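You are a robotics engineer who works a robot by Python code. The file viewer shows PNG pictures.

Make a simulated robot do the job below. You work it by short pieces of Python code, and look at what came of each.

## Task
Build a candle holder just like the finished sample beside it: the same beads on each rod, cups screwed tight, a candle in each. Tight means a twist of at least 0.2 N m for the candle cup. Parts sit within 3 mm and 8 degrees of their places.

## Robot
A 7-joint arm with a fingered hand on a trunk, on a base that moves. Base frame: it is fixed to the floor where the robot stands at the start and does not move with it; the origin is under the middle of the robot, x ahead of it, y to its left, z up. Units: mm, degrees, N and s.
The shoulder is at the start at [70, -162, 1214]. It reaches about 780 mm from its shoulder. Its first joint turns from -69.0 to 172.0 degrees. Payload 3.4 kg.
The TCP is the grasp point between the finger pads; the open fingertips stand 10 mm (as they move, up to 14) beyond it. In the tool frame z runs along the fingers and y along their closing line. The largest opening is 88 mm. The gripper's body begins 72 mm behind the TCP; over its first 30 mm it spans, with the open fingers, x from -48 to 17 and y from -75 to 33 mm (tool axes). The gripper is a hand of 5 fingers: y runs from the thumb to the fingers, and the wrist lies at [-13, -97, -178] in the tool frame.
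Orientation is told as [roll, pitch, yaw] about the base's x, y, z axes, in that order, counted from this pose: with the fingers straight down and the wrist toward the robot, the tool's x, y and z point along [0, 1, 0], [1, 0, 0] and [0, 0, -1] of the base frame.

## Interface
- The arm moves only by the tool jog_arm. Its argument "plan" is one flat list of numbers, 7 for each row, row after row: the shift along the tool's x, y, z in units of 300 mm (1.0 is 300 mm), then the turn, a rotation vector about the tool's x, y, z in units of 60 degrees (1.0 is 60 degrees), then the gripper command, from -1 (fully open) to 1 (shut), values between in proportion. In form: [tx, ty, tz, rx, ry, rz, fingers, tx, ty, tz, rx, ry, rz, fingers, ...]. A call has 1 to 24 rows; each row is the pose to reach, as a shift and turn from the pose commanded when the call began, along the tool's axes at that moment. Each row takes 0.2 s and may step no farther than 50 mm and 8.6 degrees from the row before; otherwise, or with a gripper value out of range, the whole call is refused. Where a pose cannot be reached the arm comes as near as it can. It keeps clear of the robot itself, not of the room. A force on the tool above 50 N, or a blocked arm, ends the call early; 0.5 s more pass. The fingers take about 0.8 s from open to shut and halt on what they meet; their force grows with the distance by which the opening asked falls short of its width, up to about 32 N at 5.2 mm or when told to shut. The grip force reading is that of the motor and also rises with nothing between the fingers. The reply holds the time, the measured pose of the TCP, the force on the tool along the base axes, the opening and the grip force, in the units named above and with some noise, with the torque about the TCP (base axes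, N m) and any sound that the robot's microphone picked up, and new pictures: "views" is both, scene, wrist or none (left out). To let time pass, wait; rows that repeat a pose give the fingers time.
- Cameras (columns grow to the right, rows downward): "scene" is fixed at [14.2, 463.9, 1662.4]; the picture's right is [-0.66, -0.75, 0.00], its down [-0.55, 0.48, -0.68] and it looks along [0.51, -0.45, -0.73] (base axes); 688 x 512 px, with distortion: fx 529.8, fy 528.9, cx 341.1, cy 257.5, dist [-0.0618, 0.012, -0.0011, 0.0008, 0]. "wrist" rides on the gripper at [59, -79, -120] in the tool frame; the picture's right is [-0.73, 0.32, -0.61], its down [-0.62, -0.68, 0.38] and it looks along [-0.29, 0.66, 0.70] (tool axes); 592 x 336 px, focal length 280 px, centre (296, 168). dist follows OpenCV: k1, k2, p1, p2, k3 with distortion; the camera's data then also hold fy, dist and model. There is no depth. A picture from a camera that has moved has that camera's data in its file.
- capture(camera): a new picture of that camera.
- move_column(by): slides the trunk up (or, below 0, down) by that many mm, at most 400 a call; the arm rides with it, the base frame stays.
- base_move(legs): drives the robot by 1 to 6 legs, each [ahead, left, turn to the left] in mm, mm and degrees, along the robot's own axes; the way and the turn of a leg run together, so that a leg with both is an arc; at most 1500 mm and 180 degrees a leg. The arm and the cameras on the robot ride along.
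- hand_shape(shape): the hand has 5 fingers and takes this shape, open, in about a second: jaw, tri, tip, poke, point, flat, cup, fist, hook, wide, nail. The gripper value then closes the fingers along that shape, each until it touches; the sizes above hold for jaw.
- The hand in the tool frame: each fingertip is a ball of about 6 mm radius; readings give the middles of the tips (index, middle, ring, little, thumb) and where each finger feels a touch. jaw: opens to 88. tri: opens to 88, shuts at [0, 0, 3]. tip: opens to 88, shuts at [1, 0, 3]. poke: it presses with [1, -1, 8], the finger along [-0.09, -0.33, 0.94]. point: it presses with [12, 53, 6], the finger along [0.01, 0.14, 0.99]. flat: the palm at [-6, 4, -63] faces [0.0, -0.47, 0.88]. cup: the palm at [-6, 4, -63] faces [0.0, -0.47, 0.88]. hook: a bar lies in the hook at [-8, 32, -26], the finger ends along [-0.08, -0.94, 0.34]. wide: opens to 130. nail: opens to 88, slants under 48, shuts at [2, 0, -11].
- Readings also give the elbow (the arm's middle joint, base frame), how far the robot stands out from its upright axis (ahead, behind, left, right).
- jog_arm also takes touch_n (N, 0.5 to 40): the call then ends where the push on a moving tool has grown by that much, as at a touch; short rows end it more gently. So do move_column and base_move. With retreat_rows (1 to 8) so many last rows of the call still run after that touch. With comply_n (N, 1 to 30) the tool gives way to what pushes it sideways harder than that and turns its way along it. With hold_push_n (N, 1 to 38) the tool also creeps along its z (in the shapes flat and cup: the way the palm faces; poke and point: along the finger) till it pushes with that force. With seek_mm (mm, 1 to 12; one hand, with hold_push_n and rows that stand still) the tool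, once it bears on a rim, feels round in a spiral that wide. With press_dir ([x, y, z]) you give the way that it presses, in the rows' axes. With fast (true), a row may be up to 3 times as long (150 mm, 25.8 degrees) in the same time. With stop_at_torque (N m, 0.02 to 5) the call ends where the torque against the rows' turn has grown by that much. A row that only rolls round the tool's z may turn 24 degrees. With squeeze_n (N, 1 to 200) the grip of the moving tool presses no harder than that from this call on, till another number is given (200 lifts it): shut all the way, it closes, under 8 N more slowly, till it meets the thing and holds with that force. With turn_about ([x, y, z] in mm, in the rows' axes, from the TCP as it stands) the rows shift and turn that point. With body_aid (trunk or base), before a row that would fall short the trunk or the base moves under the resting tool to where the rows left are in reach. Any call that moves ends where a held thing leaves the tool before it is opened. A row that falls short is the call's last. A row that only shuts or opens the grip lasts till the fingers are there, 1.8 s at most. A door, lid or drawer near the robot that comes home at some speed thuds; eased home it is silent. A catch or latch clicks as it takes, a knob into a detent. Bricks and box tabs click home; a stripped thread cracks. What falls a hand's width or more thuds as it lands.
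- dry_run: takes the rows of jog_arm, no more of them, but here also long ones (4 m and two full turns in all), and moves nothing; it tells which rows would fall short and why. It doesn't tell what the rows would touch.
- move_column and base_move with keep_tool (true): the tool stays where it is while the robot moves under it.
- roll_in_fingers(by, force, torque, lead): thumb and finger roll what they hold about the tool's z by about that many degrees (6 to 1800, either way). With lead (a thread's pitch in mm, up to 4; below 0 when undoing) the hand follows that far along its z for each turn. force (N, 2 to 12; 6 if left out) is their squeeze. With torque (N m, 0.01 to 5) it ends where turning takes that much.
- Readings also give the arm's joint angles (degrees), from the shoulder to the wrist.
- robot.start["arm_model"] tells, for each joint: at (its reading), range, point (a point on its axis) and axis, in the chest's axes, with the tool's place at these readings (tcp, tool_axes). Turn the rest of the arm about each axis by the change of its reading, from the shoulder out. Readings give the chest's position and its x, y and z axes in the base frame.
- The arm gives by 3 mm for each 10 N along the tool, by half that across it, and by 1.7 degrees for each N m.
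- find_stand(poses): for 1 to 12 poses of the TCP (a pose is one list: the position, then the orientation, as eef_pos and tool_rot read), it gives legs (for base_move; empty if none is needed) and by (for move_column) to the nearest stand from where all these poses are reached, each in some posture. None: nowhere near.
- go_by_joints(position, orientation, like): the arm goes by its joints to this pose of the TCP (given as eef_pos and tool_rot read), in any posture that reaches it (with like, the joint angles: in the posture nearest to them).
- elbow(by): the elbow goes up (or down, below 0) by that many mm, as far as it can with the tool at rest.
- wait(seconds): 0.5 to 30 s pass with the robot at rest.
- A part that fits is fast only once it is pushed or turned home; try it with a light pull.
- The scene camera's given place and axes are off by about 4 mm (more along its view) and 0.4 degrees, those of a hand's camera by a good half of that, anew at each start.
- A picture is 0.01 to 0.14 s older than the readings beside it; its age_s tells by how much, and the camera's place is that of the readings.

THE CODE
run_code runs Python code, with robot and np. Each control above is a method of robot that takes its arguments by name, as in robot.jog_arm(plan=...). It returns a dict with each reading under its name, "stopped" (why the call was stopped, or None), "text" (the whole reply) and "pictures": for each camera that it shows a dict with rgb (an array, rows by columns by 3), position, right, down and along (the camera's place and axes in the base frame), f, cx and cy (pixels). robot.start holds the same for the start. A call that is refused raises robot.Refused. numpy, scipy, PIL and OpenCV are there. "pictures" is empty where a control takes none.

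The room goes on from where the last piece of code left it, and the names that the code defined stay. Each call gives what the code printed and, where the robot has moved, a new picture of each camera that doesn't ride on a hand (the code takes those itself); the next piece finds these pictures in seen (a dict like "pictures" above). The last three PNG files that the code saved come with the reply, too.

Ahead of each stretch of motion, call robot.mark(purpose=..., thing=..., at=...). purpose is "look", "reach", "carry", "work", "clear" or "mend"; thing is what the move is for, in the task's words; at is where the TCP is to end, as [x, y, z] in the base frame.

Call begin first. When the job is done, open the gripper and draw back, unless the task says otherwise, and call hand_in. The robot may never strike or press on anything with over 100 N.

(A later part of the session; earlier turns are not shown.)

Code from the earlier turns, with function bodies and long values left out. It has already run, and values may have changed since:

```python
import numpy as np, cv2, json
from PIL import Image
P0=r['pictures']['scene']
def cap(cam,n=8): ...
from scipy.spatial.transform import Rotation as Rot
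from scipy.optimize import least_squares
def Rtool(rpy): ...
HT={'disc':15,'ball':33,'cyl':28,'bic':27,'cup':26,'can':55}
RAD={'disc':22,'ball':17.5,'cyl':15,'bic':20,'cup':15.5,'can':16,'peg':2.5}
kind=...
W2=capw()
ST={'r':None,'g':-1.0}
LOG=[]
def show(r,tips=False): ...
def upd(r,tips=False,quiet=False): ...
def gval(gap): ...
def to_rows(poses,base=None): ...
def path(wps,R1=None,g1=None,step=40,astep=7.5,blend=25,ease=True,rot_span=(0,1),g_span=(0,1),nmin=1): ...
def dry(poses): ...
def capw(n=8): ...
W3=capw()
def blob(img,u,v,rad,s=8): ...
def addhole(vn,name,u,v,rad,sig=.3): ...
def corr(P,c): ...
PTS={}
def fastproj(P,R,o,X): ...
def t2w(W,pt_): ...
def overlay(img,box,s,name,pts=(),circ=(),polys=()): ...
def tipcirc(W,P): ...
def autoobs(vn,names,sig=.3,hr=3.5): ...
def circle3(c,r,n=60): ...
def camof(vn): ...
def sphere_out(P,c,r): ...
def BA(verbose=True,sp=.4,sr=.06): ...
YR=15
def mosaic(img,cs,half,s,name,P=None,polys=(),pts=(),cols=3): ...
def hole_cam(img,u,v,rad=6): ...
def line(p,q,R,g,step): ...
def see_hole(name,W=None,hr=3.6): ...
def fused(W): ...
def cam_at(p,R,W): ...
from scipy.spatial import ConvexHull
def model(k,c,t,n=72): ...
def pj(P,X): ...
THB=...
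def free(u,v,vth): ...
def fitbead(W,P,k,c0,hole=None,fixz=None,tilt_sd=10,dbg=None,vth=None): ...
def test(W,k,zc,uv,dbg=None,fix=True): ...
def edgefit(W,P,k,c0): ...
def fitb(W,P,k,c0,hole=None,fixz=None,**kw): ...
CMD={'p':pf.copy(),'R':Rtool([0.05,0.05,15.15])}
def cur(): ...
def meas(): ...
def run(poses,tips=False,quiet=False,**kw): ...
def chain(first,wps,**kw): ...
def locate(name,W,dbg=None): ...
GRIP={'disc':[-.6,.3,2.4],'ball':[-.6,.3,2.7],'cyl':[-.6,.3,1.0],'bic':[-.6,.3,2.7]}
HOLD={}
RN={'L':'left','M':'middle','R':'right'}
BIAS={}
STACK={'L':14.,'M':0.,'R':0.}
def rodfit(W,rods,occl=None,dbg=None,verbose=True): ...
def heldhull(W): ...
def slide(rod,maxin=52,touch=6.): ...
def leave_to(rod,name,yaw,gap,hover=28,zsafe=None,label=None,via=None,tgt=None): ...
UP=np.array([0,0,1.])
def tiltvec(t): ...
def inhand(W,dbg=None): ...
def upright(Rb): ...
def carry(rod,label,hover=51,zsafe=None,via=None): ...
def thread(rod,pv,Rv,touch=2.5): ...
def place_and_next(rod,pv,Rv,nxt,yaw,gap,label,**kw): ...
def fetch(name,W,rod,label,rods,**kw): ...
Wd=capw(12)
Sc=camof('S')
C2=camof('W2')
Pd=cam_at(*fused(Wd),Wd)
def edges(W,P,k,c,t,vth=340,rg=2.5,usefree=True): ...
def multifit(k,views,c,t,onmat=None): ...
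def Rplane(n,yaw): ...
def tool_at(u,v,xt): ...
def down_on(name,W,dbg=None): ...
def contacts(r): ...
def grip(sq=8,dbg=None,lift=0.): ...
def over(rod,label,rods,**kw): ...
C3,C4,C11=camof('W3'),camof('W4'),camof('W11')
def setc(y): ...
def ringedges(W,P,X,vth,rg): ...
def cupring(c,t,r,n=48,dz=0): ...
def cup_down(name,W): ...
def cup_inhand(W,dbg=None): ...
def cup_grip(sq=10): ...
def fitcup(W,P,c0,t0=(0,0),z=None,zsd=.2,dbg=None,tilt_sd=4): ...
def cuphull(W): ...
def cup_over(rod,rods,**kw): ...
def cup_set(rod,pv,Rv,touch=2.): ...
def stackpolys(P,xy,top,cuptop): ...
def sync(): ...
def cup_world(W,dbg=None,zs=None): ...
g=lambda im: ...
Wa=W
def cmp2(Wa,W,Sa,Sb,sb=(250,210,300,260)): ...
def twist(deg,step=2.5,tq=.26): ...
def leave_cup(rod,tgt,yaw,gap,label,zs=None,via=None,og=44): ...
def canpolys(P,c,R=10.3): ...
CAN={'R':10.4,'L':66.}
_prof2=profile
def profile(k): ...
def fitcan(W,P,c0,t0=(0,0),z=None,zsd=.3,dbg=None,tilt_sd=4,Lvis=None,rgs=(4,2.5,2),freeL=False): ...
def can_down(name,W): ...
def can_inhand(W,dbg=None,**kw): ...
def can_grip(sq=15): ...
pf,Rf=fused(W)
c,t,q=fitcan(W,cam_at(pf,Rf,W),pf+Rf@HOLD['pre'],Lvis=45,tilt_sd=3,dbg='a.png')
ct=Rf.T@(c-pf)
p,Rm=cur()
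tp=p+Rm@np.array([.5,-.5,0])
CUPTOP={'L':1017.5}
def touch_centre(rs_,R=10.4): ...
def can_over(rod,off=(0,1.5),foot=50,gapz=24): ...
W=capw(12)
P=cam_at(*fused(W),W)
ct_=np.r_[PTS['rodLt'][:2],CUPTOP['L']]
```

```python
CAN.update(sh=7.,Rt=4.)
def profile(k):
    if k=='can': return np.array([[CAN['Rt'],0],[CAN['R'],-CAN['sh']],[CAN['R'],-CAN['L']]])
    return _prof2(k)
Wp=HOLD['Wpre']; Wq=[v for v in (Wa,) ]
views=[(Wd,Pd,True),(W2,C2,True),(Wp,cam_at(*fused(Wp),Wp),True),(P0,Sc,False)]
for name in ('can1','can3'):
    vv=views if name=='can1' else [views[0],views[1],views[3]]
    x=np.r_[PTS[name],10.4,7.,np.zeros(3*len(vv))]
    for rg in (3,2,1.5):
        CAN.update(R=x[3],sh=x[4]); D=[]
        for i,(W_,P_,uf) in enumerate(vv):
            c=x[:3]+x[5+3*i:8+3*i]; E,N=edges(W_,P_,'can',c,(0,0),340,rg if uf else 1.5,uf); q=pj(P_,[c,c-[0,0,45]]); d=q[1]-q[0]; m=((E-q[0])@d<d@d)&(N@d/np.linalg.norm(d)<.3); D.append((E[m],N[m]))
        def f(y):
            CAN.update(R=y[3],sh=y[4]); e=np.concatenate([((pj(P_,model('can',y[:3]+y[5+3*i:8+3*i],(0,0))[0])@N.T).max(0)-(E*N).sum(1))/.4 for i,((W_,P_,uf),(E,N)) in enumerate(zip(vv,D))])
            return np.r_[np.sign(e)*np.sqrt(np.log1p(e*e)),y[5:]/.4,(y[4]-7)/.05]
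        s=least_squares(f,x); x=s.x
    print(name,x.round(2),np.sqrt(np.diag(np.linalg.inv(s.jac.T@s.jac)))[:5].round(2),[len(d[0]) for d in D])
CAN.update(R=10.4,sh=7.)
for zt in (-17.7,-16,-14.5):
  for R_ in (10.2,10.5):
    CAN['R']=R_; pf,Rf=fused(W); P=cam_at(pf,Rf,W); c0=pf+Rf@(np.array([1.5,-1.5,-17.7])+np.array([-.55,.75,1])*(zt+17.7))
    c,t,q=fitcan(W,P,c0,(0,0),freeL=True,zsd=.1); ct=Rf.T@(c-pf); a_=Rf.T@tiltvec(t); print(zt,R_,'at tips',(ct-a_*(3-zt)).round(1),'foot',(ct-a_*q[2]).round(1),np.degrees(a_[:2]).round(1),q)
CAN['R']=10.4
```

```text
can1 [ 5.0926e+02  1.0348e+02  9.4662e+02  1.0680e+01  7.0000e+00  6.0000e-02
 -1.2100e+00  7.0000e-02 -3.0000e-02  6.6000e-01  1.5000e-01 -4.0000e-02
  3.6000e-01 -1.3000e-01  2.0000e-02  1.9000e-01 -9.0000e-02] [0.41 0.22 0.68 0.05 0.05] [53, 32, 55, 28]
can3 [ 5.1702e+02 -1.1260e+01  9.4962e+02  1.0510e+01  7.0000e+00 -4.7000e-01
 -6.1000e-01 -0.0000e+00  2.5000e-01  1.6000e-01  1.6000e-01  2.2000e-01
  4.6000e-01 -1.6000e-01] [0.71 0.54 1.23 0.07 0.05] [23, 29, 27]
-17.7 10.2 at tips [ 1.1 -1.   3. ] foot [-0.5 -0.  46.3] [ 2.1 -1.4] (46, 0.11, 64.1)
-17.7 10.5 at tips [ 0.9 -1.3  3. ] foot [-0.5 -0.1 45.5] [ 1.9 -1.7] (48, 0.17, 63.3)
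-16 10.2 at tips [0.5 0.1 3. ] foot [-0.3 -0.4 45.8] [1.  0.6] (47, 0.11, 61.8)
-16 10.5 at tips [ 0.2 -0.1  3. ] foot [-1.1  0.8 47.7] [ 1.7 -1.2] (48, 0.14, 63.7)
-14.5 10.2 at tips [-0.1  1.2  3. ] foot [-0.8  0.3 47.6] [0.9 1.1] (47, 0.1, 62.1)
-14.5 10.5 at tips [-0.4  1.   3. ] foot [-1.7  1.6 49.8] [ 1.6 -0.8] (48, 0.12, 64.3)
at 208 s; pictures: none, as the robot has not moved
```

```python
CAN.update(R=10.5,L=65.); RAD['can']=10.5
PTS['can1']=np.array([509.2,103.4,947.6]); PTS['can3']=np.array([518.1,-11.9,947.8])
OCC={'p':None}
def free(u,v,vth):
    if OCC['p'] is not None and cv2.pointPolygonTest(OCC['p'],(float(u),float(v)),True)>-3: return False
    return cv2.pointPolygonTest(THB,(float(u),float(v)),True)<-2 and not (v>vth and u>VU['u']) and 3<u<588 and 3<v<332
VU={'u':236}
HOLD['pre']=np.array([-.3,.9,-14.6]); HOLD['ct']=HOLD['pre'].copy(); HOLD['ax']=np.array([0,0,-1.])
def can_measure(rod,W,rods):
    VU['u']=254; can_inhand(W,None,freeL=False,tilt_sd=2)
    pf,Rf=fused(W); P=cam_at(pf,Rf,W); X,a=model('can',pf+Rf@HOLD['ct'],np.degrees(np.cross(UP,Rf@HOLD['ax']))[:2]); uv=pj(P,X); hull=uv[ConvexHull(uv).vertices].astype(np.float32)
    pv,Rv=rodfit(W,rods,hull); P=cam_at(pv,Rv,W); OCC['p']=hull
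    c,t,q=fitcup(W,P,np.r_[PTS[f'rod{rod}t'][:2],CUPTOP[rod]],tilt_sd=.3); OCC['p']=None; VU['u']=236
    print('cup seen',c.round(1),q,'rod',PTS[f'rod{rod}t'].round(1))
    overlay(W['img'],(190,180,330,290),6,'a.png',polys=[pj(P,circle3(c,15.5)),pj(P,circle3(c,10.2)),np.vstack([hull,hull[:1]])])
    return pv,Rv,c
pv,Rv,cc=can_measure('L',W,'M')
```

```text
candle in hand [  0.22   0.63 -14.61] lean xy deg [ 1.9 -1.1] foot [-2.   1.8 50.3] (58, 0.13, 65.0)
rodfit shift [-0.18 -0.19  0.    0.   -0.   -0.  ] sd [0.74 0.78 0.7 ] {'M': (13, 0.26, 5.8)}
cup seen [ 609.3  116.5 1017.5] (50, 28, 0.33) rod [609.2 117.  996.4]
at 208 s; pictures: a.png
```

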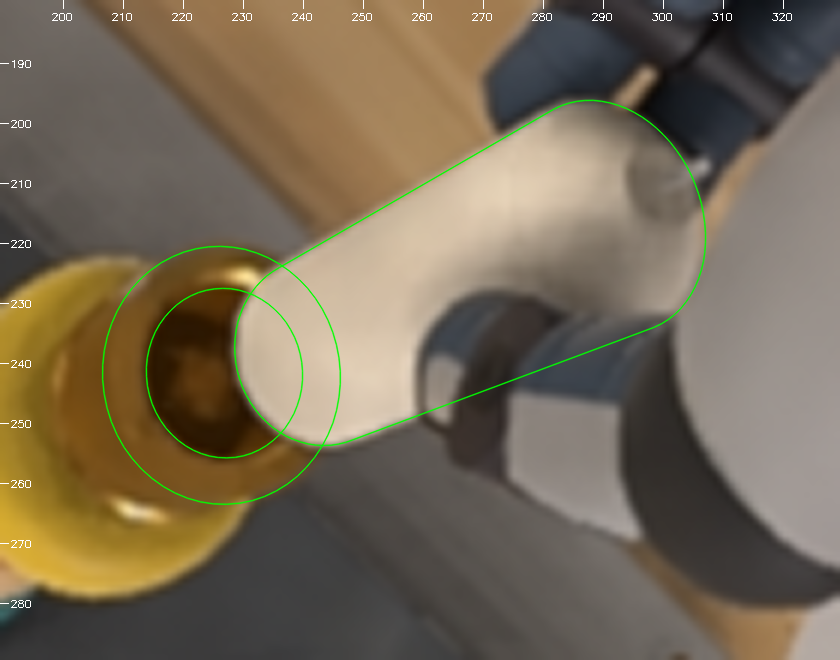

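```python
def can_set(rod,pv,Rv,cc,touch=3.):
    p,Rm=cur(); a=HOLD['ax']; mid_=HOLD['ct']-a*30; a2=a*.7+np.array([0,0,-.3]); foot=mid_-a2*35
    HOLD['ax']=a2/np.linalg.norm(a2); dR=upright(Rv)@Rv.T
    if np.degrees(Rot.from_matrix(dR).magnitude())<1.2: dR=np.eye(3)
    R1=dR@Rm; d=cc-(pv+dR@Rv@foot); print('foot to mouth',d.round(2),'turn',np.degrees(Rot.from_matrix(dR).as_rotvec()).round(1))
    c=p+d; HOLD['contact']=c.copy(); HOLD['zc']=(pv+d)[2]; g_=ST['g']
    robot.mark(purpose='work',thing=f'press the candle into the {RN[rod]} cup',at=[float(c[0]),float(c[1]),float(c[2]-18)])
    ps=[(p+np.r_[d[:2]*.6,d[2]*.15],R1,g_),(p+np.r_[d[:2],d[2]*.4],R1,g_)]+[(c+[0,0,z],R1,g_) for z in (7,4,2,.5,-1,-2.5,-4,-6,-8,-10,-12,-14,-16,-17.5,-19,-20.5,-22)]
    r=run(ps,touch_n=touch,tips=True); W=capw(8); print('depth',round(HOLD['zc']-fused(W)[0][2],1))
    S=cap('scene',8); u,v=pj(camof('S'),cc)[0].astype(int)
    A=overlay(g(W['img']),(200,175,330,285),5,None); B=overlay(g(S['img']),(u-28,v-35,u+27,v+20),10,None); Image.fromarray(np.hstack([A,B])).save('a.png'); return r
r=can_set('L',pv,Rv,cc)
```

```text
foot to mouth [  1.1    1.31 -21.54] turn [0.9 0.9 0. ]
t=212.2 pos=[610.3, 117.6, 1052.7] rot=[1.1, 0.6, 14.3] F=[-0.1, 0.2, -0.6] T=[-0.01, 0.01, 0.03] gap=17.4 grip=3.1 q=[99, 30, -102, 62, 89, -52, 21] stop=stopped in row 19: the force on the tool changed by as much as was asked; the commanded pose now lies on the row's line, as far along as the tool got
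   | fingertips: [[6.7, 14.7, 3.3], [-7.0, 14.1, 3.0], [-20.9, -3.6, -53.1], [-29.8, -6.1, -57.1], [-0.4, -12.7, 2.0]]
   | touch: [[5.1, 11.9, 3.2], [-5.7, 11.3, 3.2], -, -, [-0.2, -8.3, 2.3]]
   | joints allow a turn about the tool's z of: [80.0, -40.0]
   | stopped in row 19: the force on the tool changed by as much as was asked; the commanded pose now lies on the row's line, as far along as the tool got
   meas-cmd [0.9 0.2 0. ] [-0.   -0.05 -0.71]
depth 15.0
at 212 s; pictures: scene, a.png
```

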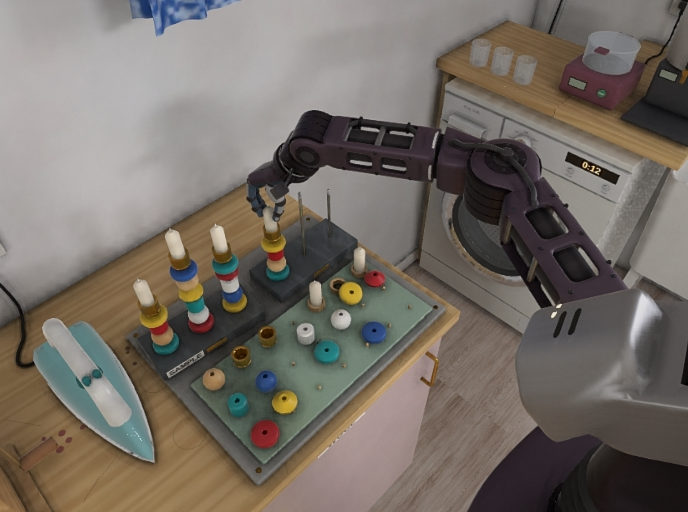

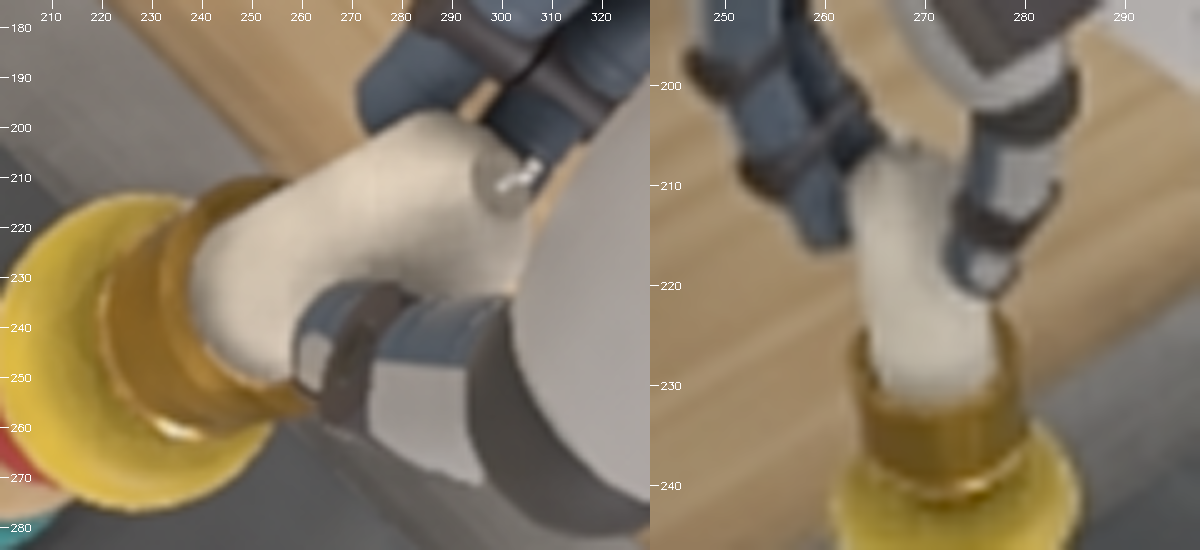

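```python
def fit_standing_candle(c0,vv,Lv=40):
    x=np.r_[c0,np.zeros(3*len(vv))]
    for rg in (3,2,1.5):
        D=[]
        for i,(W_,P_,uf) in enumerate(vv):
            c=x[:3]+x[3+3*i:6+3*i]; E,N=edges(W_,P_,'can',c,(0,0),340,rg if uf else 1.5,uf); q=pj(P_,[c,c-[0,0,Lv]]); d=q[1]-q[0]; m=((E-q[0])@d<d@d)&(N@d/np.linalg.norm(d)<.3); D.append((E[m],N[m]))
        def f(y):
            e=np.concatenate([((pj(P_,model('can',y[:3]+y[3+3*i:6+3*i],(0,0))[0])@N.T).max(0)-(E*N).sum(1))/.4 for i,((W_,P_,uf),(E,N)) in enumerate(zip(vv,D))])
            return np.r_[np.sign(e)*np.sqrt(np.log1p(e*e)),y[3:]/.4,(y[:2]-c0[:2])/.5]
        x=least_squares(f,x).x
    return x[:3]
print('sample M',fit_standing_candle(np.array([602.2,291.7,1125.]),[(W3,C3,True),(P0,Sc,False)]).round(1),'stack top 1049')
print('sample L',fit_standing_candle(np.array([601.1,361.5,1065.]),[(P0,Sc,False)]).round(1),'stack top 989.4')
print('sample R',fit_standing_candle(np.array([602.,222,1091.]),[(P0,Sc,False)]).round(1))
def can_press(F=8):
    p,Rm=cur(); z0=ST['r']['eef_pos'][2]; g_=gval(12.5)
    r=run([(p,Rm,g_)]*2,quiet=True,squeeze_n=20)
    r=run([(p,Rm,g_)]*6,hold_push_n=F,tips=True); ST['g']=g_; print('sank',round(z0-r['eef_pos'][2],1)); return r
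r=can_press()
W=capw(8); S=cap('scene',8); u,v=pj(Sc,cc)[0].astype(int)
A=overlay(g(W['img']),(200,175,330,285),5,None); B=overlay(g(S['img']),(u-28,v-35,u+27,v+20),10,None); Image.fromarray(np.hstack([A,B])).save('a.png')
```

```text
sample M [ 601.9  291.6 1126.8] stack top 1049
sample L [ 601.2  361.6 1067.4] stack top 989.4
sample R [ 601.8  221.5 1091.6]
t=214.9 pos=[608.1, 117.9, 1051.3] rot=[1.0, 0.3, 14.3] F=[0.1, -0.9, 7.0] T=[-0.01, -0.05, -0.01] gap=14.9 grip=17.2 q=[99, 30, -102, 62, 89, -52, 21] stop=None
   | mean force: [-0.2, -0.59, 6.34]
   | fingertips: [[8.2, 13.1, 3.4], [-7.4, 13.9, 2.9], [-20.9, -4.1, -55.4], [-31.6, -5.2, -58.7], [-0.2, -11.1, 1.8]]
   | touch: [[5.4, 10.4, 2.9], [-4.1, 11.1, 6.2], -, -, [-0.1, -8.2, 2.6]]
   | joints allow a turn about the tool's z of: [80.0, -40.0]
   meas-cmd [0. 0. 0.] [-0.02 -0.36 -0.71]
sank 1.4
at 215 s; pictures: scene, a.png
```

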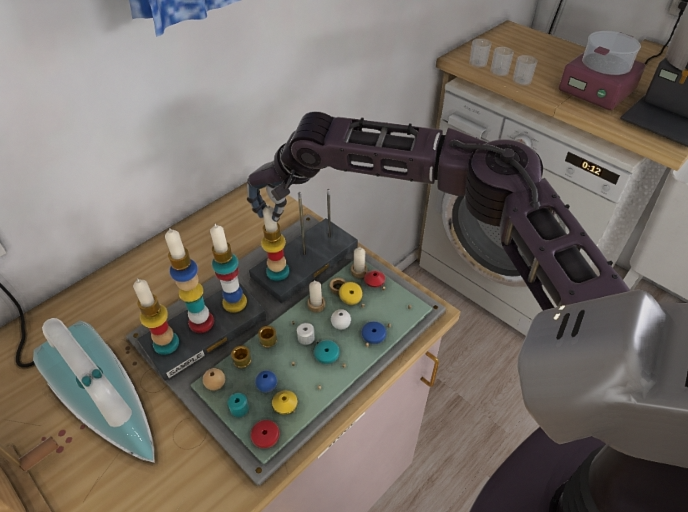

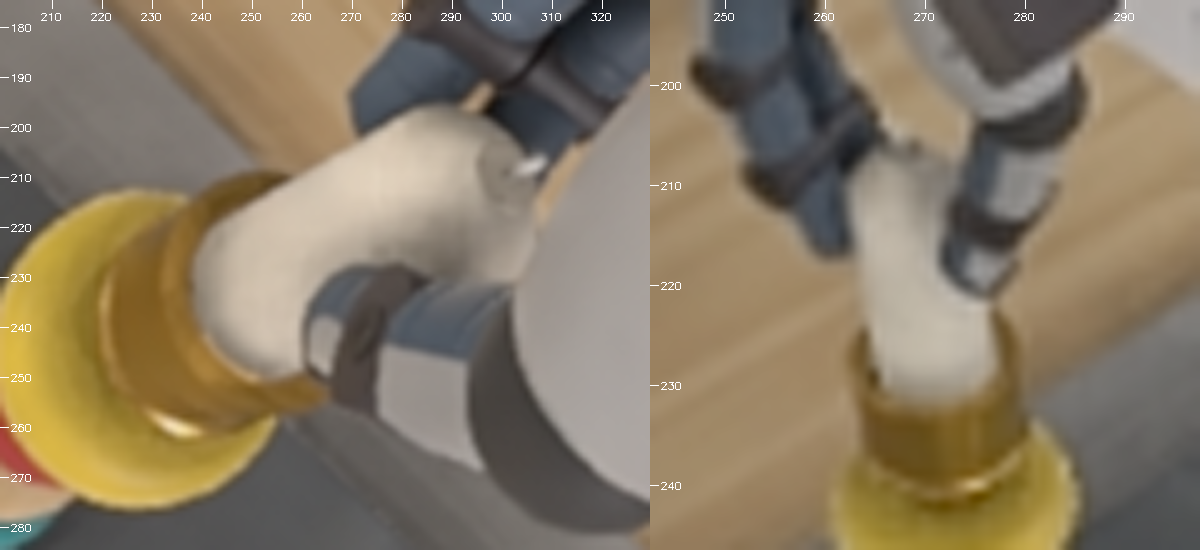

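```python
GRIP['bic'][2]=1.5; GRIP['ball'][2]=2.2
b=PTS['reddisc']
r=leave_cup('L',[b[0],b[1],b[2]+32],30,56,'red disc bead',zs=1108,via=[[535,130,1108],[b[0]+15,b[1]-15,b[2]+110]],og=32)
W=capw(6); locate('reddisc',W); P=cam_at(*fused(W),W); overlay(W['img'],(130,90,400,320),3,'a.png',circ=tipcirc(W,P))
S=cap('scene',8); print('my left candle',fit_standing_candle(np.r_[PTS['rodLt'][:2],1067.],[(S,Sc,False)]).round(1))
```

```text
released: gap 32.7 [] None
t=221.2 pos=[366.4, 328.3, 921.7] rot=[0.2, 0.1, 29.5] F=[-0.6, 0.1, -0.1] T=[0.01, -0.01, 0.01] gap=57.1 grip=0.1 q=[92, 19, -112, 118, 42, -63, 87] stop=None
   | joints allow a turn about the tool's z of: [110.0, -40.0]
   meas-cmd [ 4.5  3.8 -6. ] [ 0.12  0.19 -0.5 ]
reddisc centre [361.5 324.7 889.9] map [361.9 324.5 895.7] tilt [-0.   0.8] (70, 0.18, 0.0) tcp [366.3 328.6 921.9]
my left candle [ 609.3  117.1 1066.4]
at 221 s; pictures: scene, a.png
```

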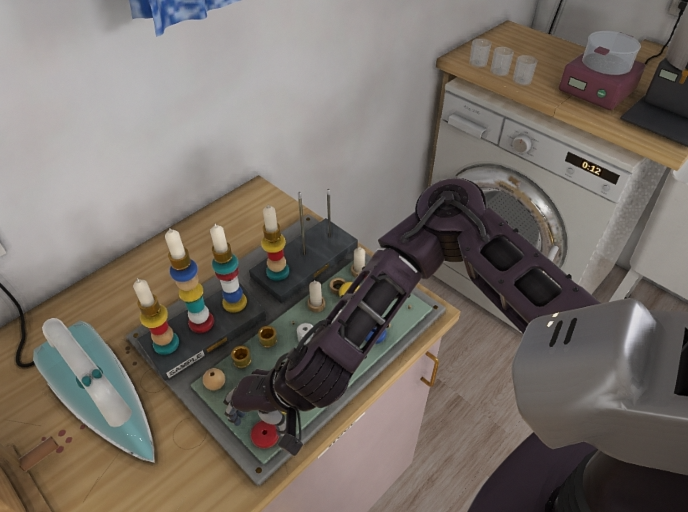

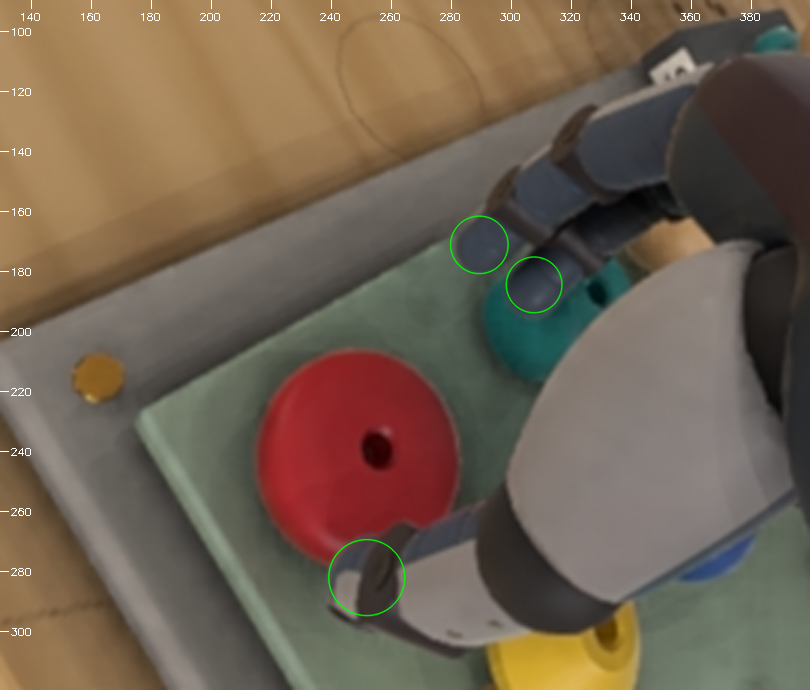

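```python
def resync(k=.6):
    pm,Rm_=meas(); CMD['p']=CMD['p']+k*(pm-CMD['p']); CMD['R']=Rot.from_rotvec(k*Rot.from_matrix(Rm_@CMD['R'].T).as_rotvec()).as_matrix()@CMD['R']
def contact_dz(r):
    t=r.get('touch')
    if not t or any(t[i] is None for i in(0,1,4)): return None
    return np.array([t[i][2]-r['fingertips'][i][2] for i in(0,1,4)])
def grip(sq=8,dbg=None):
    p,Rm=cur(); k=kind[HOLD['name']]; e=HOLD['pre']-GRIP[k]; e[:2]=np.clip(e[:2]*.6,-1.2,1.2); e[2]=0 if (k=='disc' or abs(e[2])<.6) else np.clip(e[2],-2.5,2.5); tp=p+Rm@e
    z0=fused(HOLD['Wpre'])[0][2]
    r=run([(tp,Rm,ST['g']),(tp,Rm,gval(2*RAD[k]+1)),(tp,Rm,1.0),(tp,Rm,1.0)][(0 if e[2] else 1):],squeeze_n=sq,tips=True)
    W=capw(6)
    if e[2]: HOLD['pre']=HOLD['pre']+[0,0,fused(W)[0][2]-z0]
    inhand(W,dbg); dz=contact_dz(r); print('contact dz',None if dz is None else dz.round(1))
    HOLD['ok']=dz is not None and abs(dz.mean())<(1.5 if k in('ball','cyl') else .9); return r
def fetch(name,W,rod,label,rods,sq=8,**kw):
    resync(); r=down_on(name,W); k=kind[name]
    if k=='disc' and (r['stopped'] is None or abs(HOLD['pre'][2]-2)>1.8): print('CHECK HEIGHT'); return None
    if k!='disc' and r['stopped'] is not None: print('TOUCHED'); return None
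    r=grip(sq)
    if not HOLD['ok']: print('CHECK GRIP'); W_=capw(6); overlay(W_['img'],(200,160,340,290),5,'a.png'); return None
    out=over(rod,label,rods,**kw); resync(); return out
BIAS.clear(); STACK['L']=200
resync(.7)
pr=fetch('reddisc',W,'M','red disc bead','MR',zsafe=1020,via=[[450,150,1100],[535,55,1128]])
```

```text
reddisc centre [361.5 324.7 889.9] map [361.9 324.5 895.7] tilt [-0.   0.8] (70, 0.18, 0.0) tcp [366.3 328.6 921.9]
delta [ -4.8  -3.1 -29.6]
t=224.3 pos=[360.3, 323.7, 892.1] rot=[0.2, 0.0, 29.5] F=[0.4, 0.9, 1.2] T=[0.04, -0.05, 0.02] gap=56.9 grip=0.0 q=[87, 19, -114, 117, 36, -63, 89] stop=stopped in row 11: the force on the tool changed by as much as was asked; the commanded pose now lies on the row's line, as far along as the tool got
   | touch: [-, [-10.0, 34.4, 10.7], -, -, -]
   | joints allow a turn about the tool's z of: [120.0, -50.0]
   | stopped in row 11: the force on the tool changed by as much as was asked; the commanded pose now lies on the row's line, as far along as the tool got
   meas-cmd [-0.8 -1.   0. ] [ 0.06 -0.06 -0.06]
reddisc centre [362.1 324.6 890. ] map [361.9 324.5 895.7] tilt [ 1.8 -2.5] (63, 0.23, 0.02) tcp [360.  323.9 891.5]
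in tool [-0.34  2.16  1.49]
t=227.0 pos=[362.2, 325.3, 891.5] rot=[0.2, 0.1, 29.5] F=[1.7, 0.8, 0.3] T=[-0.03, -0.04, 0.03] gap=36.8 grip=8.3 q=[87, 19, -114, 117, 36, -63, 88] stop=None
   | mean force: [1.27, 0.38, 0.72]
   | fingertips: [[8.4, 23.8, 3.1], [-7.4, 25.0, 3.1], [-20.8, -4.9, -54.3], [-30.7, -5.1, -59.2], [0.4, -25.1, 3.8]]
   | touch: [[7.3, 20.3, 2.2], [-7.3, 20.9, 3.9], -, -, [1.3, -20.7, 3.7]]
   | joints allow a turn about the tool's z of: [120.0, -50.0]
   meas-cmd [ 0.1 -0.1 -0.6] [ 0.01  0.02 -0.06]
in hand [-0.47 -0.86  1.32] lean xy deg [-0.3  0.7] raw [-0.9 -0.8] was [-0.34  2.16  1.49] (47, 0.19, -0.1) hole px [287.9 219.7   5.5]
contact dz [-0.9  0.8 -0.1]
t=232.1 pos=[614.5, 47.7, 1105.2] rot=[-0.7, -0.7, 14.8] F=[-0.6, 0.6, 0.4] T=[-0.01, 0.02, 0.01] gap=36.7 grip=8.0 q=[103, 34, -98, 55, 94, -58, 7] stop=None
   | touch: [[7.5, 20.4, 3.3], [-5.6, 19.8, 2.3], -, -, [1.0, -21.1, 2.5]]
   | joints allow a turn about the tool's z of: [80.0, -30.0]
   meas-cmd [-0.9 -0.3 -0.7] [-0.35 -0.09 -0.21]
in hand [-0.5  -1.02  1.61] lean xy deg [0.2 0.7] raw [ 0.3 -0.7] was [-0.34  2.16  1.49] (46, 0.29, 0.04) hole px [286.9 219.9   5.6]
rodfit shift [-0.14 -0.14  0.76 -0.    0.01 -0.01] sd [0.44 0.33 0.81] {'M': (17, -0.36, 5.9), 'R': (15, 0.22, 5.9), 'Rt': (1, 0.27, 0.0)}
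at 232 s; pictures: scene, a.png
```

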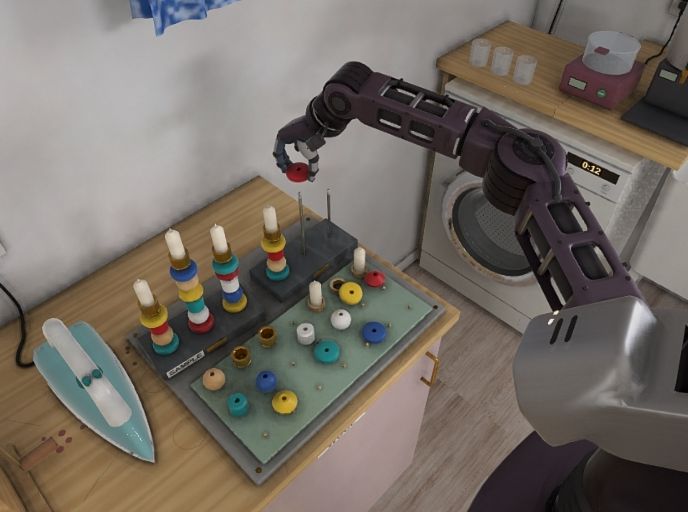

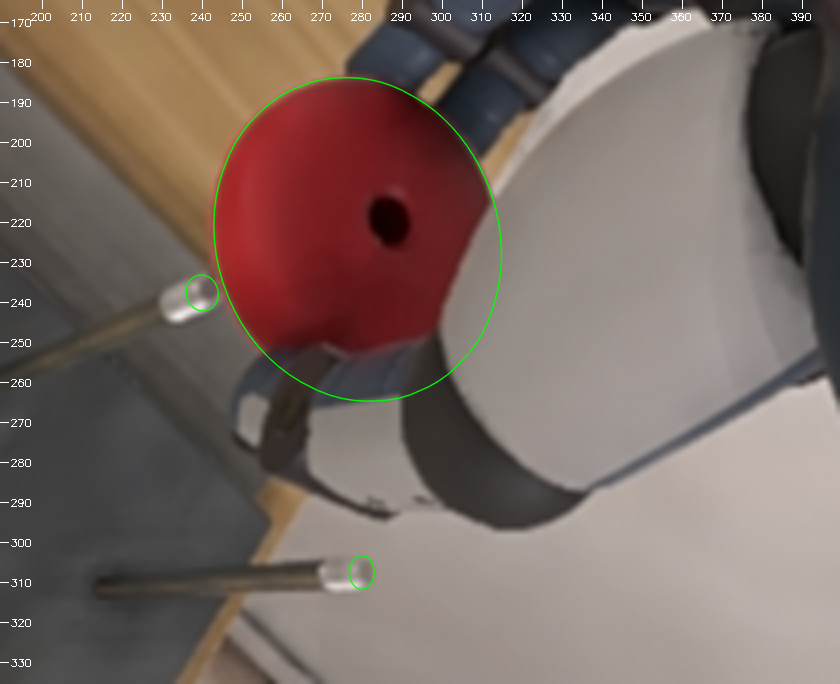

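```python
def place_and_next(rod,pv,Rv,nxt,yaw,gap,label,maxin=52,**kw):
    r=thread(rod,pv,Rv)
    if r['stopped'] is not None: return None
    r=slide(rod,maxin,5.)
    if r['stopped'] is not None and r['eef_pos'][2]>HOLD['contact'][2]-min(35,PTS[f'rod{rod}t'][2]-898.2-STACK[rod]-6): return None
    r=leave_to(rod,nxt,yaw,gap,label=label,**kw); resync()
    W=capw(6)
    if kind[nxt] not in('cup','can'): locate(nxt,W)
    P=cam_at(*fused(W),W); overlay(W['img'],(130,90,400,320),2,'a.png',circ=tipcirc(W,P)); return W
W=place_and_next('M',*pr,'whiteball',45,48,'white ball bead',maxin=56)
```

```text
mouth to tip [  1.72   0.76 -41.01] turn [0. 0. 0.]
t=235.5 pos=[616.9, 48.0, 1052.5] rot=[-0.7, -0.7, 14.8] F=[-0.1, -0.4, 0.6] T=[-0.04, 0.02, 0.0] gap=36.7 grip=8.1 q=[99, 35, -101, 58, 93, -52, 9] stop=None
   | touch: [[6.6, 20.1, 3.4], [-5.9, 19.8, 3.5], -, -, [1.4, -21.0, 3.3]]
   | joints allow a turn about the tool's z of: [80.0, -30.0]
   meas-cmd [ 0.3 -0.6 -1. ] [-0.14 -0.04 -0.08]
depth 12.0
slide to 999.9 left to fall 93.3
t=238.0 pos=[616.4, 47.3, 999.2] rot=[-0.7, -0.7, 14.8] F=[0.1, 0.3, -0.3] T=[-0.01, -0.01, 0.01] gap=35.8 grip=8.4 q=[93, 35, -101, 58, 90, -46, 10] stop=None
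   | touch: [[6.7, 20.9, 3.0], [-8.2, 19.8, 3.0], -, -, [-0.4, -20.4, 2.2]]
   | joints allow a turn about the tool's z of: [80.0, -30.0]
   meas-cmd [-0.2 -1.3 -0.7] [-0.14 -0.04 -0.08]
released: gap 55.0 [] None
t=242.2 pos=[443.6, 97.7, 943.2] rot=[0.0, 0.2, 45.0] F=[0.1, 0.0, -1.3] T=[-0.02, 0.01, 0.04] gap=49.2 grip=0.1 q=[90, 57, -105, 105, 83, -39, 5] stop=None
   | joints allow a turn about the tool's z of: [150.0, -80.0]
   meas-cmd [-0.9 -1.1 -0.6] [-0.14  0.14  0.  ]
whiteball centre [446.2  98.1 900. ] map [444.5  98.8 915.8] tilt [ 0.2 -2.1] (72, 0.21, -0.22) tcp [443.1  98.2 943.8]
at 242 s; pictures: scene, a.png
```

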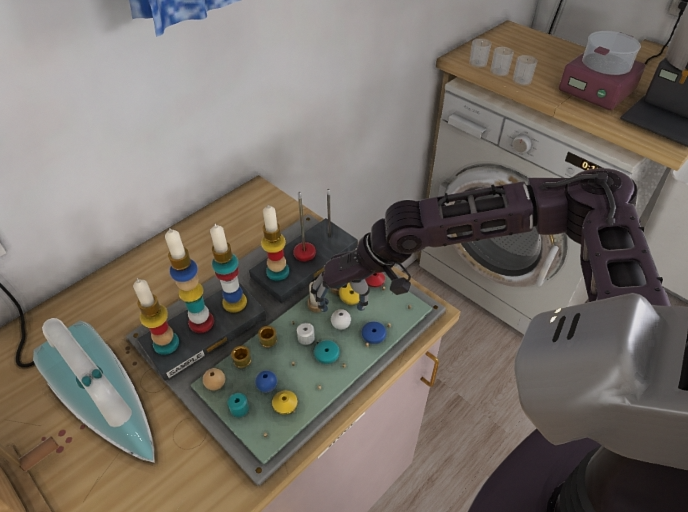

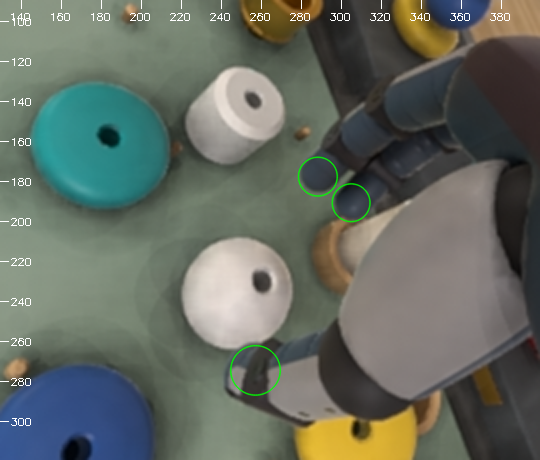

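```python
pr=fetch('whiteball',W,'M','white ball bead','MR',sq=10,zsafe=1030)
```

```text
whiteball centre [446.2  98.1 900. ] map [444.5  98.8 915.8] tilt [ 0.2 -2.1] (72, 0.21, -0.22) tcp [443.1  98.2 943.8]
delta [  2.9   0.6 -41.6]
t=244.3 pos=[446.9, 98.3, 901.8] rot=[0.2, 0.2, 44.9] F=[0.0, -0.2, -0.2] T=[0.01, 0.01, 0.03] gap=49.2 grip=0.0 q=[85, 55, -106, 101, 80, -34, 5] stop=None
   | joints allow a turn about the tool's z of: [0.0, 0.0]
   meas-cmd [ 0.3 -0.2  0.1] [ 0.12  0.16 -0.1 ]
whiteball centre [445.2  97.6 899.7] map [444.5  98.8 915.8] tilt [-1.2 -1.4] (59, 0.12, -0.11) tcp [446.3  98.2 902.3]
in tool [ 0.32 -1.15  2.68]
t=247.0 pos=[445.0, 100.8, 904.2] rot=[0.2, 0.1, 44.9] F=[0.1, 0.7, 1.8] T=[0.04, 0.02, 0.04] gap=29.1 grip=10.2 q=[85, 55, -106, 101, 80, -34, 5] stop=None
   | mean force: [0.17, 0.18, 0.98]
   | fingertips: [[7.5, 20.8, 2.5], [-6.7, 20.7, 2.9], [-20.9, -6.2, -54.6], [-30.5, -6.1, -59.1], [0.1, -19.8, 2.1]]
   | touch: [[6.3, 17.1, 3.6], [-7.3, 18.3, 2.8], -, -, [0.2, -15.8, 3.0]]
   | joints allow a turn about the tool's z of: [160.0, 0.0]
   meas-cmd [-0.9  2.3  2.5] [ 0.19  0.09 -0.1 ]
in hand [-0.9  -0.53  2.7 ] lean xy deg [0.6 0.8] raw [1.8 0.7] was [ 0.32 -1.15  2.68] (44, 0.13, 0.01) hole px [297.9 214.2   6.2]
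contact dz [ 1.1 -0.1  0.9]
t=250.0 pos=[616.1, 48.1, 1107.8] rot=[0.8, -1.2, 15.3] F=[0.0, -0.1, -1.4] T=[0.0, 0.01, 0.01] gap=27.3 grip=10.1 q=[101, 34, -94, 55, 93, -59, 6] stop=None
   | touch: [[6.2, 17.1, 4.4], [-6.8, 16.9, 3.8], -, -, [0.9, -15.7, 2.8]]
   | joints allow a turn about the tool's z of: [80.0, -30.0]
   meas-cmd [ 1.1 -0.2  0.5] [ 0.33 -0.28  0.31]
in hand [-0.53 -1.12  2.73] lean xy deg [ 0.3 -0.9] raw [ 1.6 -1. ] was [ 0.32 -1.15  2.68] (43, 0.16, 0.03) hole px [296.8 215.5   5.7]
rodfit shift [-0.26  0.28  0.41  0.01  0.   -0.01] sd [0.44 0.32 0.67] {'M': (15, -0.35, 5.9), 'R': (13, -0.18, 5.8), 'Rt': (1, 0.17, 0.0)}
at 250 s; pictures: scene, a.png
```

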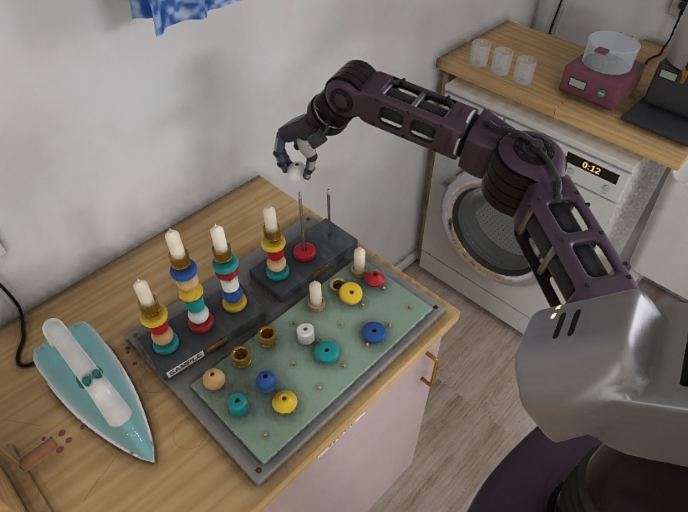

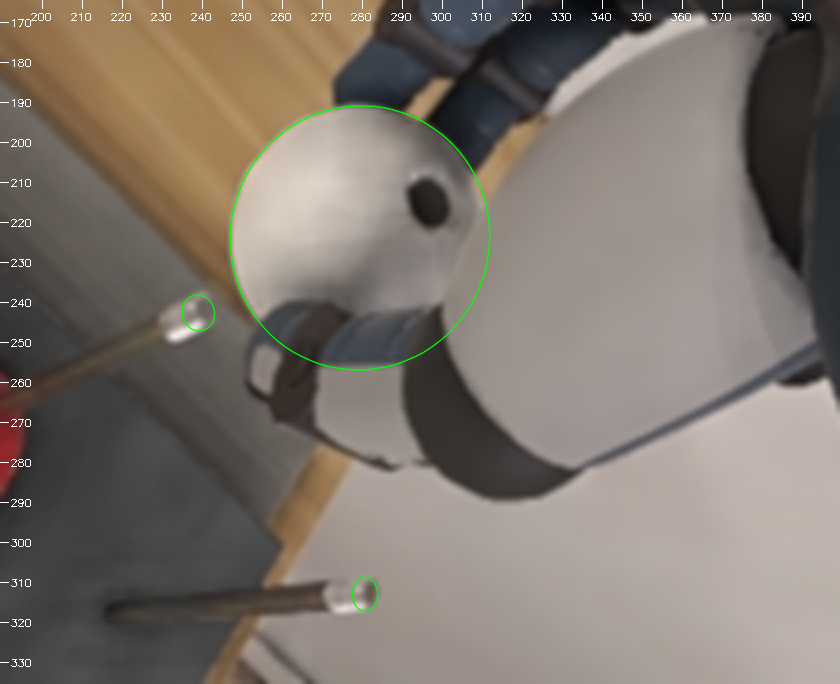

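```python
W=place_and_next('M',*pr,'tealcyl',30,41,'teal cylinder bead',maxin=56,via=[[535,70,1105]])
pr=None
if W is not None: pr=fetch('tealcyl',W,'M','teal cylinder bead','MR',sq=10,zsafe=1020,via=[[470,160,1100],[540,55,1130]])
```

```text
mouth to tip [  0.45  -0.22 -32.38] turn [-1.1  1.9  0. ]
t=253.2 pos=[614.3, 47.8, 1066.3] rot=[-0.1, 1.2, 14.8] F=[2.5, 0.4, -1.9] T=[-0.03, -0.04, 0.02] gap=29.8 grip=10.0 q=[98, 34, -97, 55, 92, -57, 7] stop=stopped in row 12: the force on the tool changed by as much as was asked; the commanded pose now lies on the row's line, as far along as the tool got
   | touch: [[4.6, 16.6, 3.4], [-7.4, 18.1, 3.7], -, -, [-0.2, -15.1, 3.2]]
   | joints allow a turn about the tool's z of: [80.0, -30.0]
   | stopped in row 12: the force on the tool changed by as much as was asked; the commanded pose now lies on the row's line, as far along as the tool got
   meas-cmd [-1.8 -0.2  0. ] [-0.3   0.06 -0.37]
depth 8.9
at 253 s; pictures: scene
```

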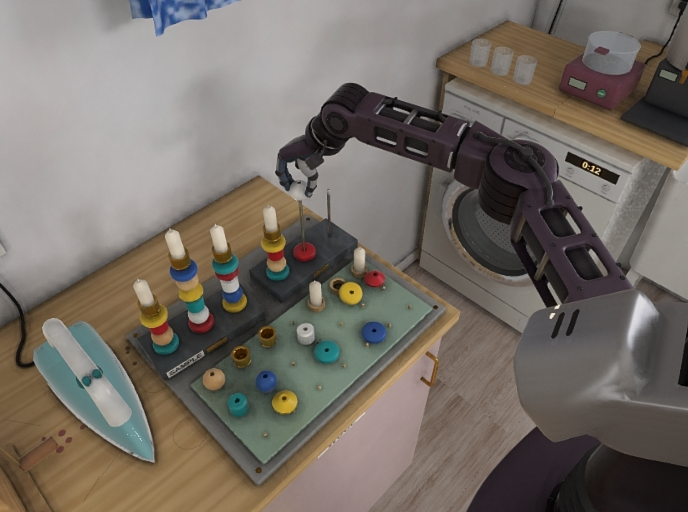

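```python
def slide(rod,maxin=52,touch=6.):
    k=kind[HOLD['name']]; p,Rm=cur(); tip=PTS[f'rod{rod}t']; c=HOLD['contact']
    F=np.array(ST['r']['wrist_force'])[:2]; e=np.clip(F*.5,-1.5,1.5) if np.linalg.norm(F)>1.4 else np.zeros(2)
    travel_seat=tip[2]-(898.2+STACK[rod])-2.; travel_palm=maxin+HOLD['ct'][2]+HT[k]/2
    z=c[2]-min(travel_seat,travel_palm); print('slide to',round(z,1),'left to fall',round(max(0,travel_seat-travel_palm)+2,1),'ease',e.round(1))
    if z<p[2]-1: return run(line(p+np.r_[e,0],np.r_[p[:2]+e,z],Rm,1.,5),touch_n=touch)
    return ST['r']
def finish_and_next(rod,nxt,yaw,gap,label,maxin=56,**kw):
    r=slide(rod,maxin,5.)
    if r['stopped'] is not None and r['eef_pos'][2]>HOLD['contact'][2]-min(35,PTS[f'rod{rod}t'][2]-898.2-STACK[rod]-6): return None
    r=leave_to(rod,nxt,yaw,gap,label=label,**kw); resync()
    W=capw(6)
    P=cam_at(*fused(W),W); overlay(W['img'],(130,90,400,320),2,'a.png',circ=tipcirc(W,P)); return W
def place_and_next(rod,pv,Rv,nxt,yaw,gap,label,**kw):
    r=thread(rod,pv,Rv)
    if r['stopped'] is not None and (HOLD['contact'][2]-r['eef_pos'][2]<6.5 or r['wrist_force'][2]>1.5): return None
    return finish_and_next(rod,nxt,yaw,gap,label,**kw)
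W=finish_and_next('M','tealcyl',30,41,'teal cylinder bead',via=[[535,70,1105]])
pr=None
if W is not None: pr=fetch('tealcyl',W,'M','teal cylinder bead','MR',sq=10,zsafe=1020,via=[[470,160,1100],[540,55,1130]])
```

```text
slide to 999.5 left to fall 68.1 ease [1.2 0.2]
t=256.4 pos=[615.4, 47.7, 1002.4] rot=[-0.1, 1.2, 14.8] F=[-1.9, 3.7, 2.0] T=[0.02, 0.0, -0.01] gap=28.9 grip=9.7 q=[91, 34, -96, 54, 90, -50, 7] stop=None
   | touch: [[5.8, 15.9, 4.1], [-7.4, 17.9, 3.2], -, -, [-0.5, -15.9, 3.1]]
   | joints allow a turn about the tool's z of: [80.0, -30.0]
   meas-cmd [-2.  -0.5  2.9] [-0.3   0.06 -0.37]
released: gap 45.2 [] None
t=262.8 pos=[425.8, 331.5, 942.6] rot=[0.0, 0.1, 29.5] F=[-1.4, 0.0, 0.0] T=[0.0, 0.0, -0.01] gap=42.2 grip=0.0 q=[88, 19, -103, 105, 49, -60, 70] stop=None
   | joints allow a turn about the tool's z of: [100.0, -110.0]
   meas-cmd [0.3 1.8 2.7] [-0.05  0.09 -0.5 ]
tealcyl centre [425.8 329.4 897.5] map [425.5 329.7 911.9] tilt [-1.  -0.9] (68, 0.22, -0.13) tcp [425.9 331.3 942.4]
delta [ -0.   -1.2 -39.4]
t=264.9 pos=[423.7, 328.8, 901.4] rot=[0.0, 0.3, 29.6] F=[0.7, 1.0, -0.5] T=[0.04, -0.03, 0.02] gap=42.2 grip=0.1 q=[84, 19, -106, 103, 43, -58, 72] stop=None
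   | joints allow a turn about the tool's z of: [100.0, -30.0]
   meas-cmd [-2.  -1.2 -1.4] [-0.11  0.19  0.02]
tealcyl centre [425.2 329.  897.5] map [425.5 329.7 911.9] tilt [ 0.1 -1.5] (62, 0.29, -0.06) tcp [423.4 328.5 902.5]
in tool [-0.41  1.82  5.  ]
t=266.4 pos=[425.7, 329.8, 903.2] rot=[-0.1, 0.1, 29.5] F=[1.3, 0.1, 0.1] T=[0.0, 0.02, 0.01] gap=24.1 grip=7.0 q=[83, 19, -106, 102, 43, -57, 72] stop=None
   | mean force: [0.88, 0.02, 0.42]
   | fingertips: [[8.7, 17.1, 3.1], [-7.3, 17.2, 3.0], [-20.9, -6.4, -47.7], [-30.2, -6.8, -53.9], [-0.1, -20.0, 2.3]]
   | touch: [[7.5, 14.6, 3.5], [-5.2, 14.4, 3.2], -, -, [1.6, -13.3, 2.1]]
   | joints allow a turn about the tool's z of: [100.0, -30.0]
   meas-cmd [-1.  -0.9  0.4] [-0.09 -0.04 -0.08]
in hand [ 0.4  -1.13  5.02] lean xy deg [ 0.8 -1. ] raw [ 1.2 -1.9] was [-0.41  1.82  5.  ] (45, 0.2, 0.05) hole px [290.9 217.1   6. ]
contact dz [ 0.4  0.2 -0.2]
t=270.6 pos=[616.6, 46.9, 1109.2] rot=[1.0, 1.0, 15.1] F=[0.4, 0.4, -0.2] T=[0.01, -0.01, 0.01] gap=22.9 grip=9.7 q=[101, 32, -92, 50, 94, -63, 3] stop=None
   | touch: [[7.3, 14.1, 3.5], [-6.3, 12.6, 2.9], -, -, [0.9, -14.5, 2.3]]
   | joints allow a turn about the tool's z of: [70.0, -20.0]
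   meas-cmd [ 0.6 -0.3 -0.4] [0.22 0.09 0.09]
in hand [ 0.8  -1.17  4.93] lean xy deg [ 0.5 -0.7] raw [ 1.  -1.7] was [-0.41  1.82  5.  ] (43, 0.15, -0.05) hole px [290.4 216.7   5.7]
rodfit shift [ 0.04 -0.67  1.04 -0.02  0.01 -0.01] sd [0.46 0.31 0.99] {'M': (13, -0.13, 6.0), 'R': (13, 0.03, 5.9), 'Rt': (1, 0.38, 0.0)}
at 271 s; pictures: scene, a.png
```

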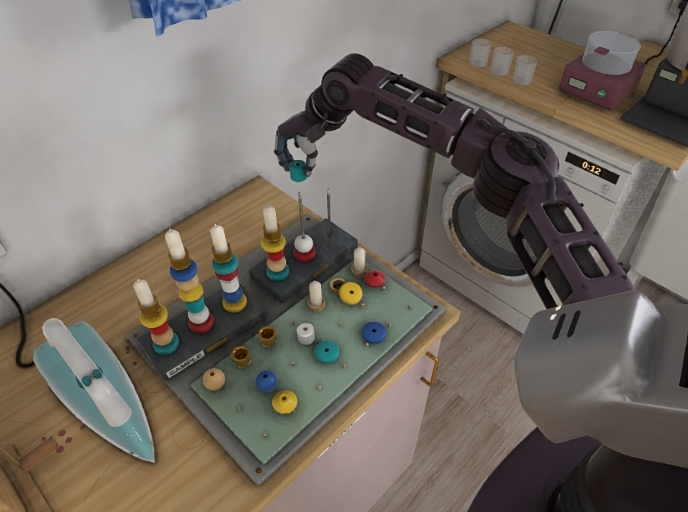

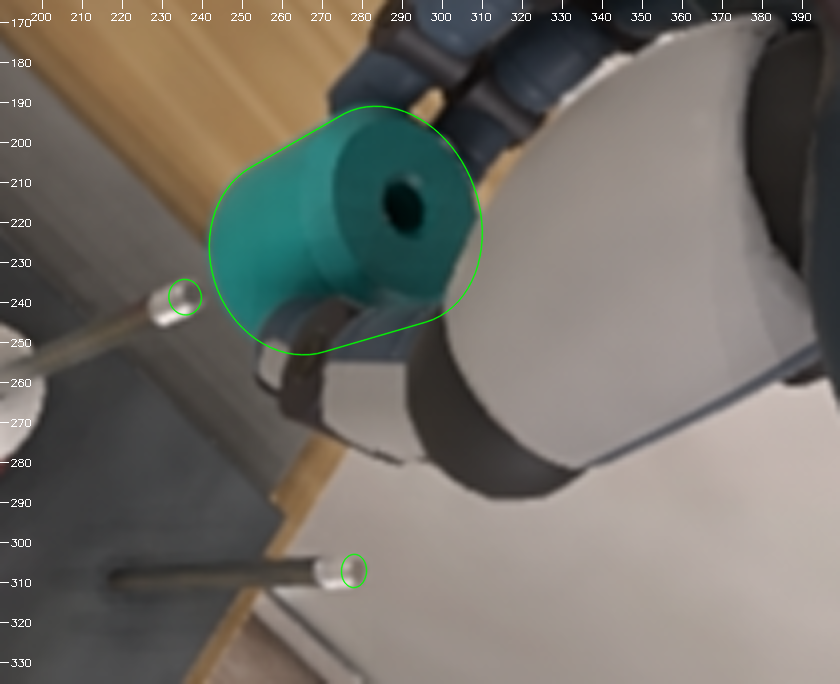

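```python
W=place_and_next('M',*pr,'ybic',60,52,'yellow double-cone bead',maxin=50,via=[[535,70,1105]])
if W is not None:
    resync(); r=down_on('ybic',W,'a.png')
```

```text
mouth to tip [  0.3    1.02 -34.7 ] turn [0. 0. 0.]
t=273.7 pos=[616.9, 47.2, 1062.8] rot=[1.0, 1.0, 15.1] F=[-0.1, 0.1, 0.0] T=[-0.02, -0.02, -0.02] gap=22.9 grip=9.6 q=[96, 34, -92, 54, 91, -58, 6] stop=None
   | touch: [[5.8, 14.2, 2.6], [-5.1, 13.1, 3.1], -, -, [1.4, -15.2, 1.4]]
   | joints allow a turn about the tool's z of: [80.0, -20.0]
   meas-cmd [ 0.2 -0.8 -0.8] [0.09 0.03 0.04]
depth 11.8
slide to 1004.7 left to fall 39.9 ease [0. 0.]
t=276.6 pos=[618.5, 47.8, 1005.3] rot=[1.0, 1.0, 15.2] F=[0.5, -0.1, 0.6] T=[-0.02, 0.01, 0.01] gap=23.6 grip=9.8 q=[91, 34, -96, 54, 91, -51, 6] stop=None
   | touch: [[6.3, 12.4, 2.9], [-4.8, 12.6, 3.1], -, -, [0.6, -14.9, 2.2]]
   | joints allow a turn about the tool's z of: [80.0, -20.0]
   meas-cmd [ 1.8 -0.2  0.6] [0.09 0.03 0.14]
released: gap 38.5 [] None
t=281.5 pos=[379.9, 269.0, 935.2] rot=[0.0, 0.1, 60.2] F=[0.1, 0.0, 0.4] T=[0.0, 0.0, -0.01] gap=51.3 grip=0.1 q=[84, 37, -100, 114, 64, -45, 26] stop=None
   | joints allow a turn about the tool's z of: [170.0, -110.0]
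   meas-cmd [-2.5 -1.6 -0.7] [-0.09  0.05  0.2 ]
ybic centre [382.5 269.2 896.5] map [382.4 270.6 907.9] tilt [-0.2 -0.6] (71, 0.13, -0.03) tcp [381.  269.3 934.9]
delta [  1.2   0.6 -37. ]
t=283.5 pos=[383.0, 269.4, 898.0] rot=[0.0, 0.0, 60.2] F=[0.2, -0.3, 0.1] T=[0.0, -0.01, 0.0] gap=51.3 grip=0.0 q=[80, 36, -103, 111, 59, -41, 26] stop=None
   | joints allow a turn about the tool's z of: [170.0, -120.0]
   meas-cmd [ 1.5 -0.5 -0.3] [ 0.07 -0.04  0.03]
ybic centre [383.  269.7 896.5] map [382.4 270.6 907.9] tilt [-1.  -1.4] (55, 0.16, -0.01) tcp [382.9 270.3 898.5]
in tool [-0.37 -0.43  2.02]
at 283 s; pictures: scene, a.png
```

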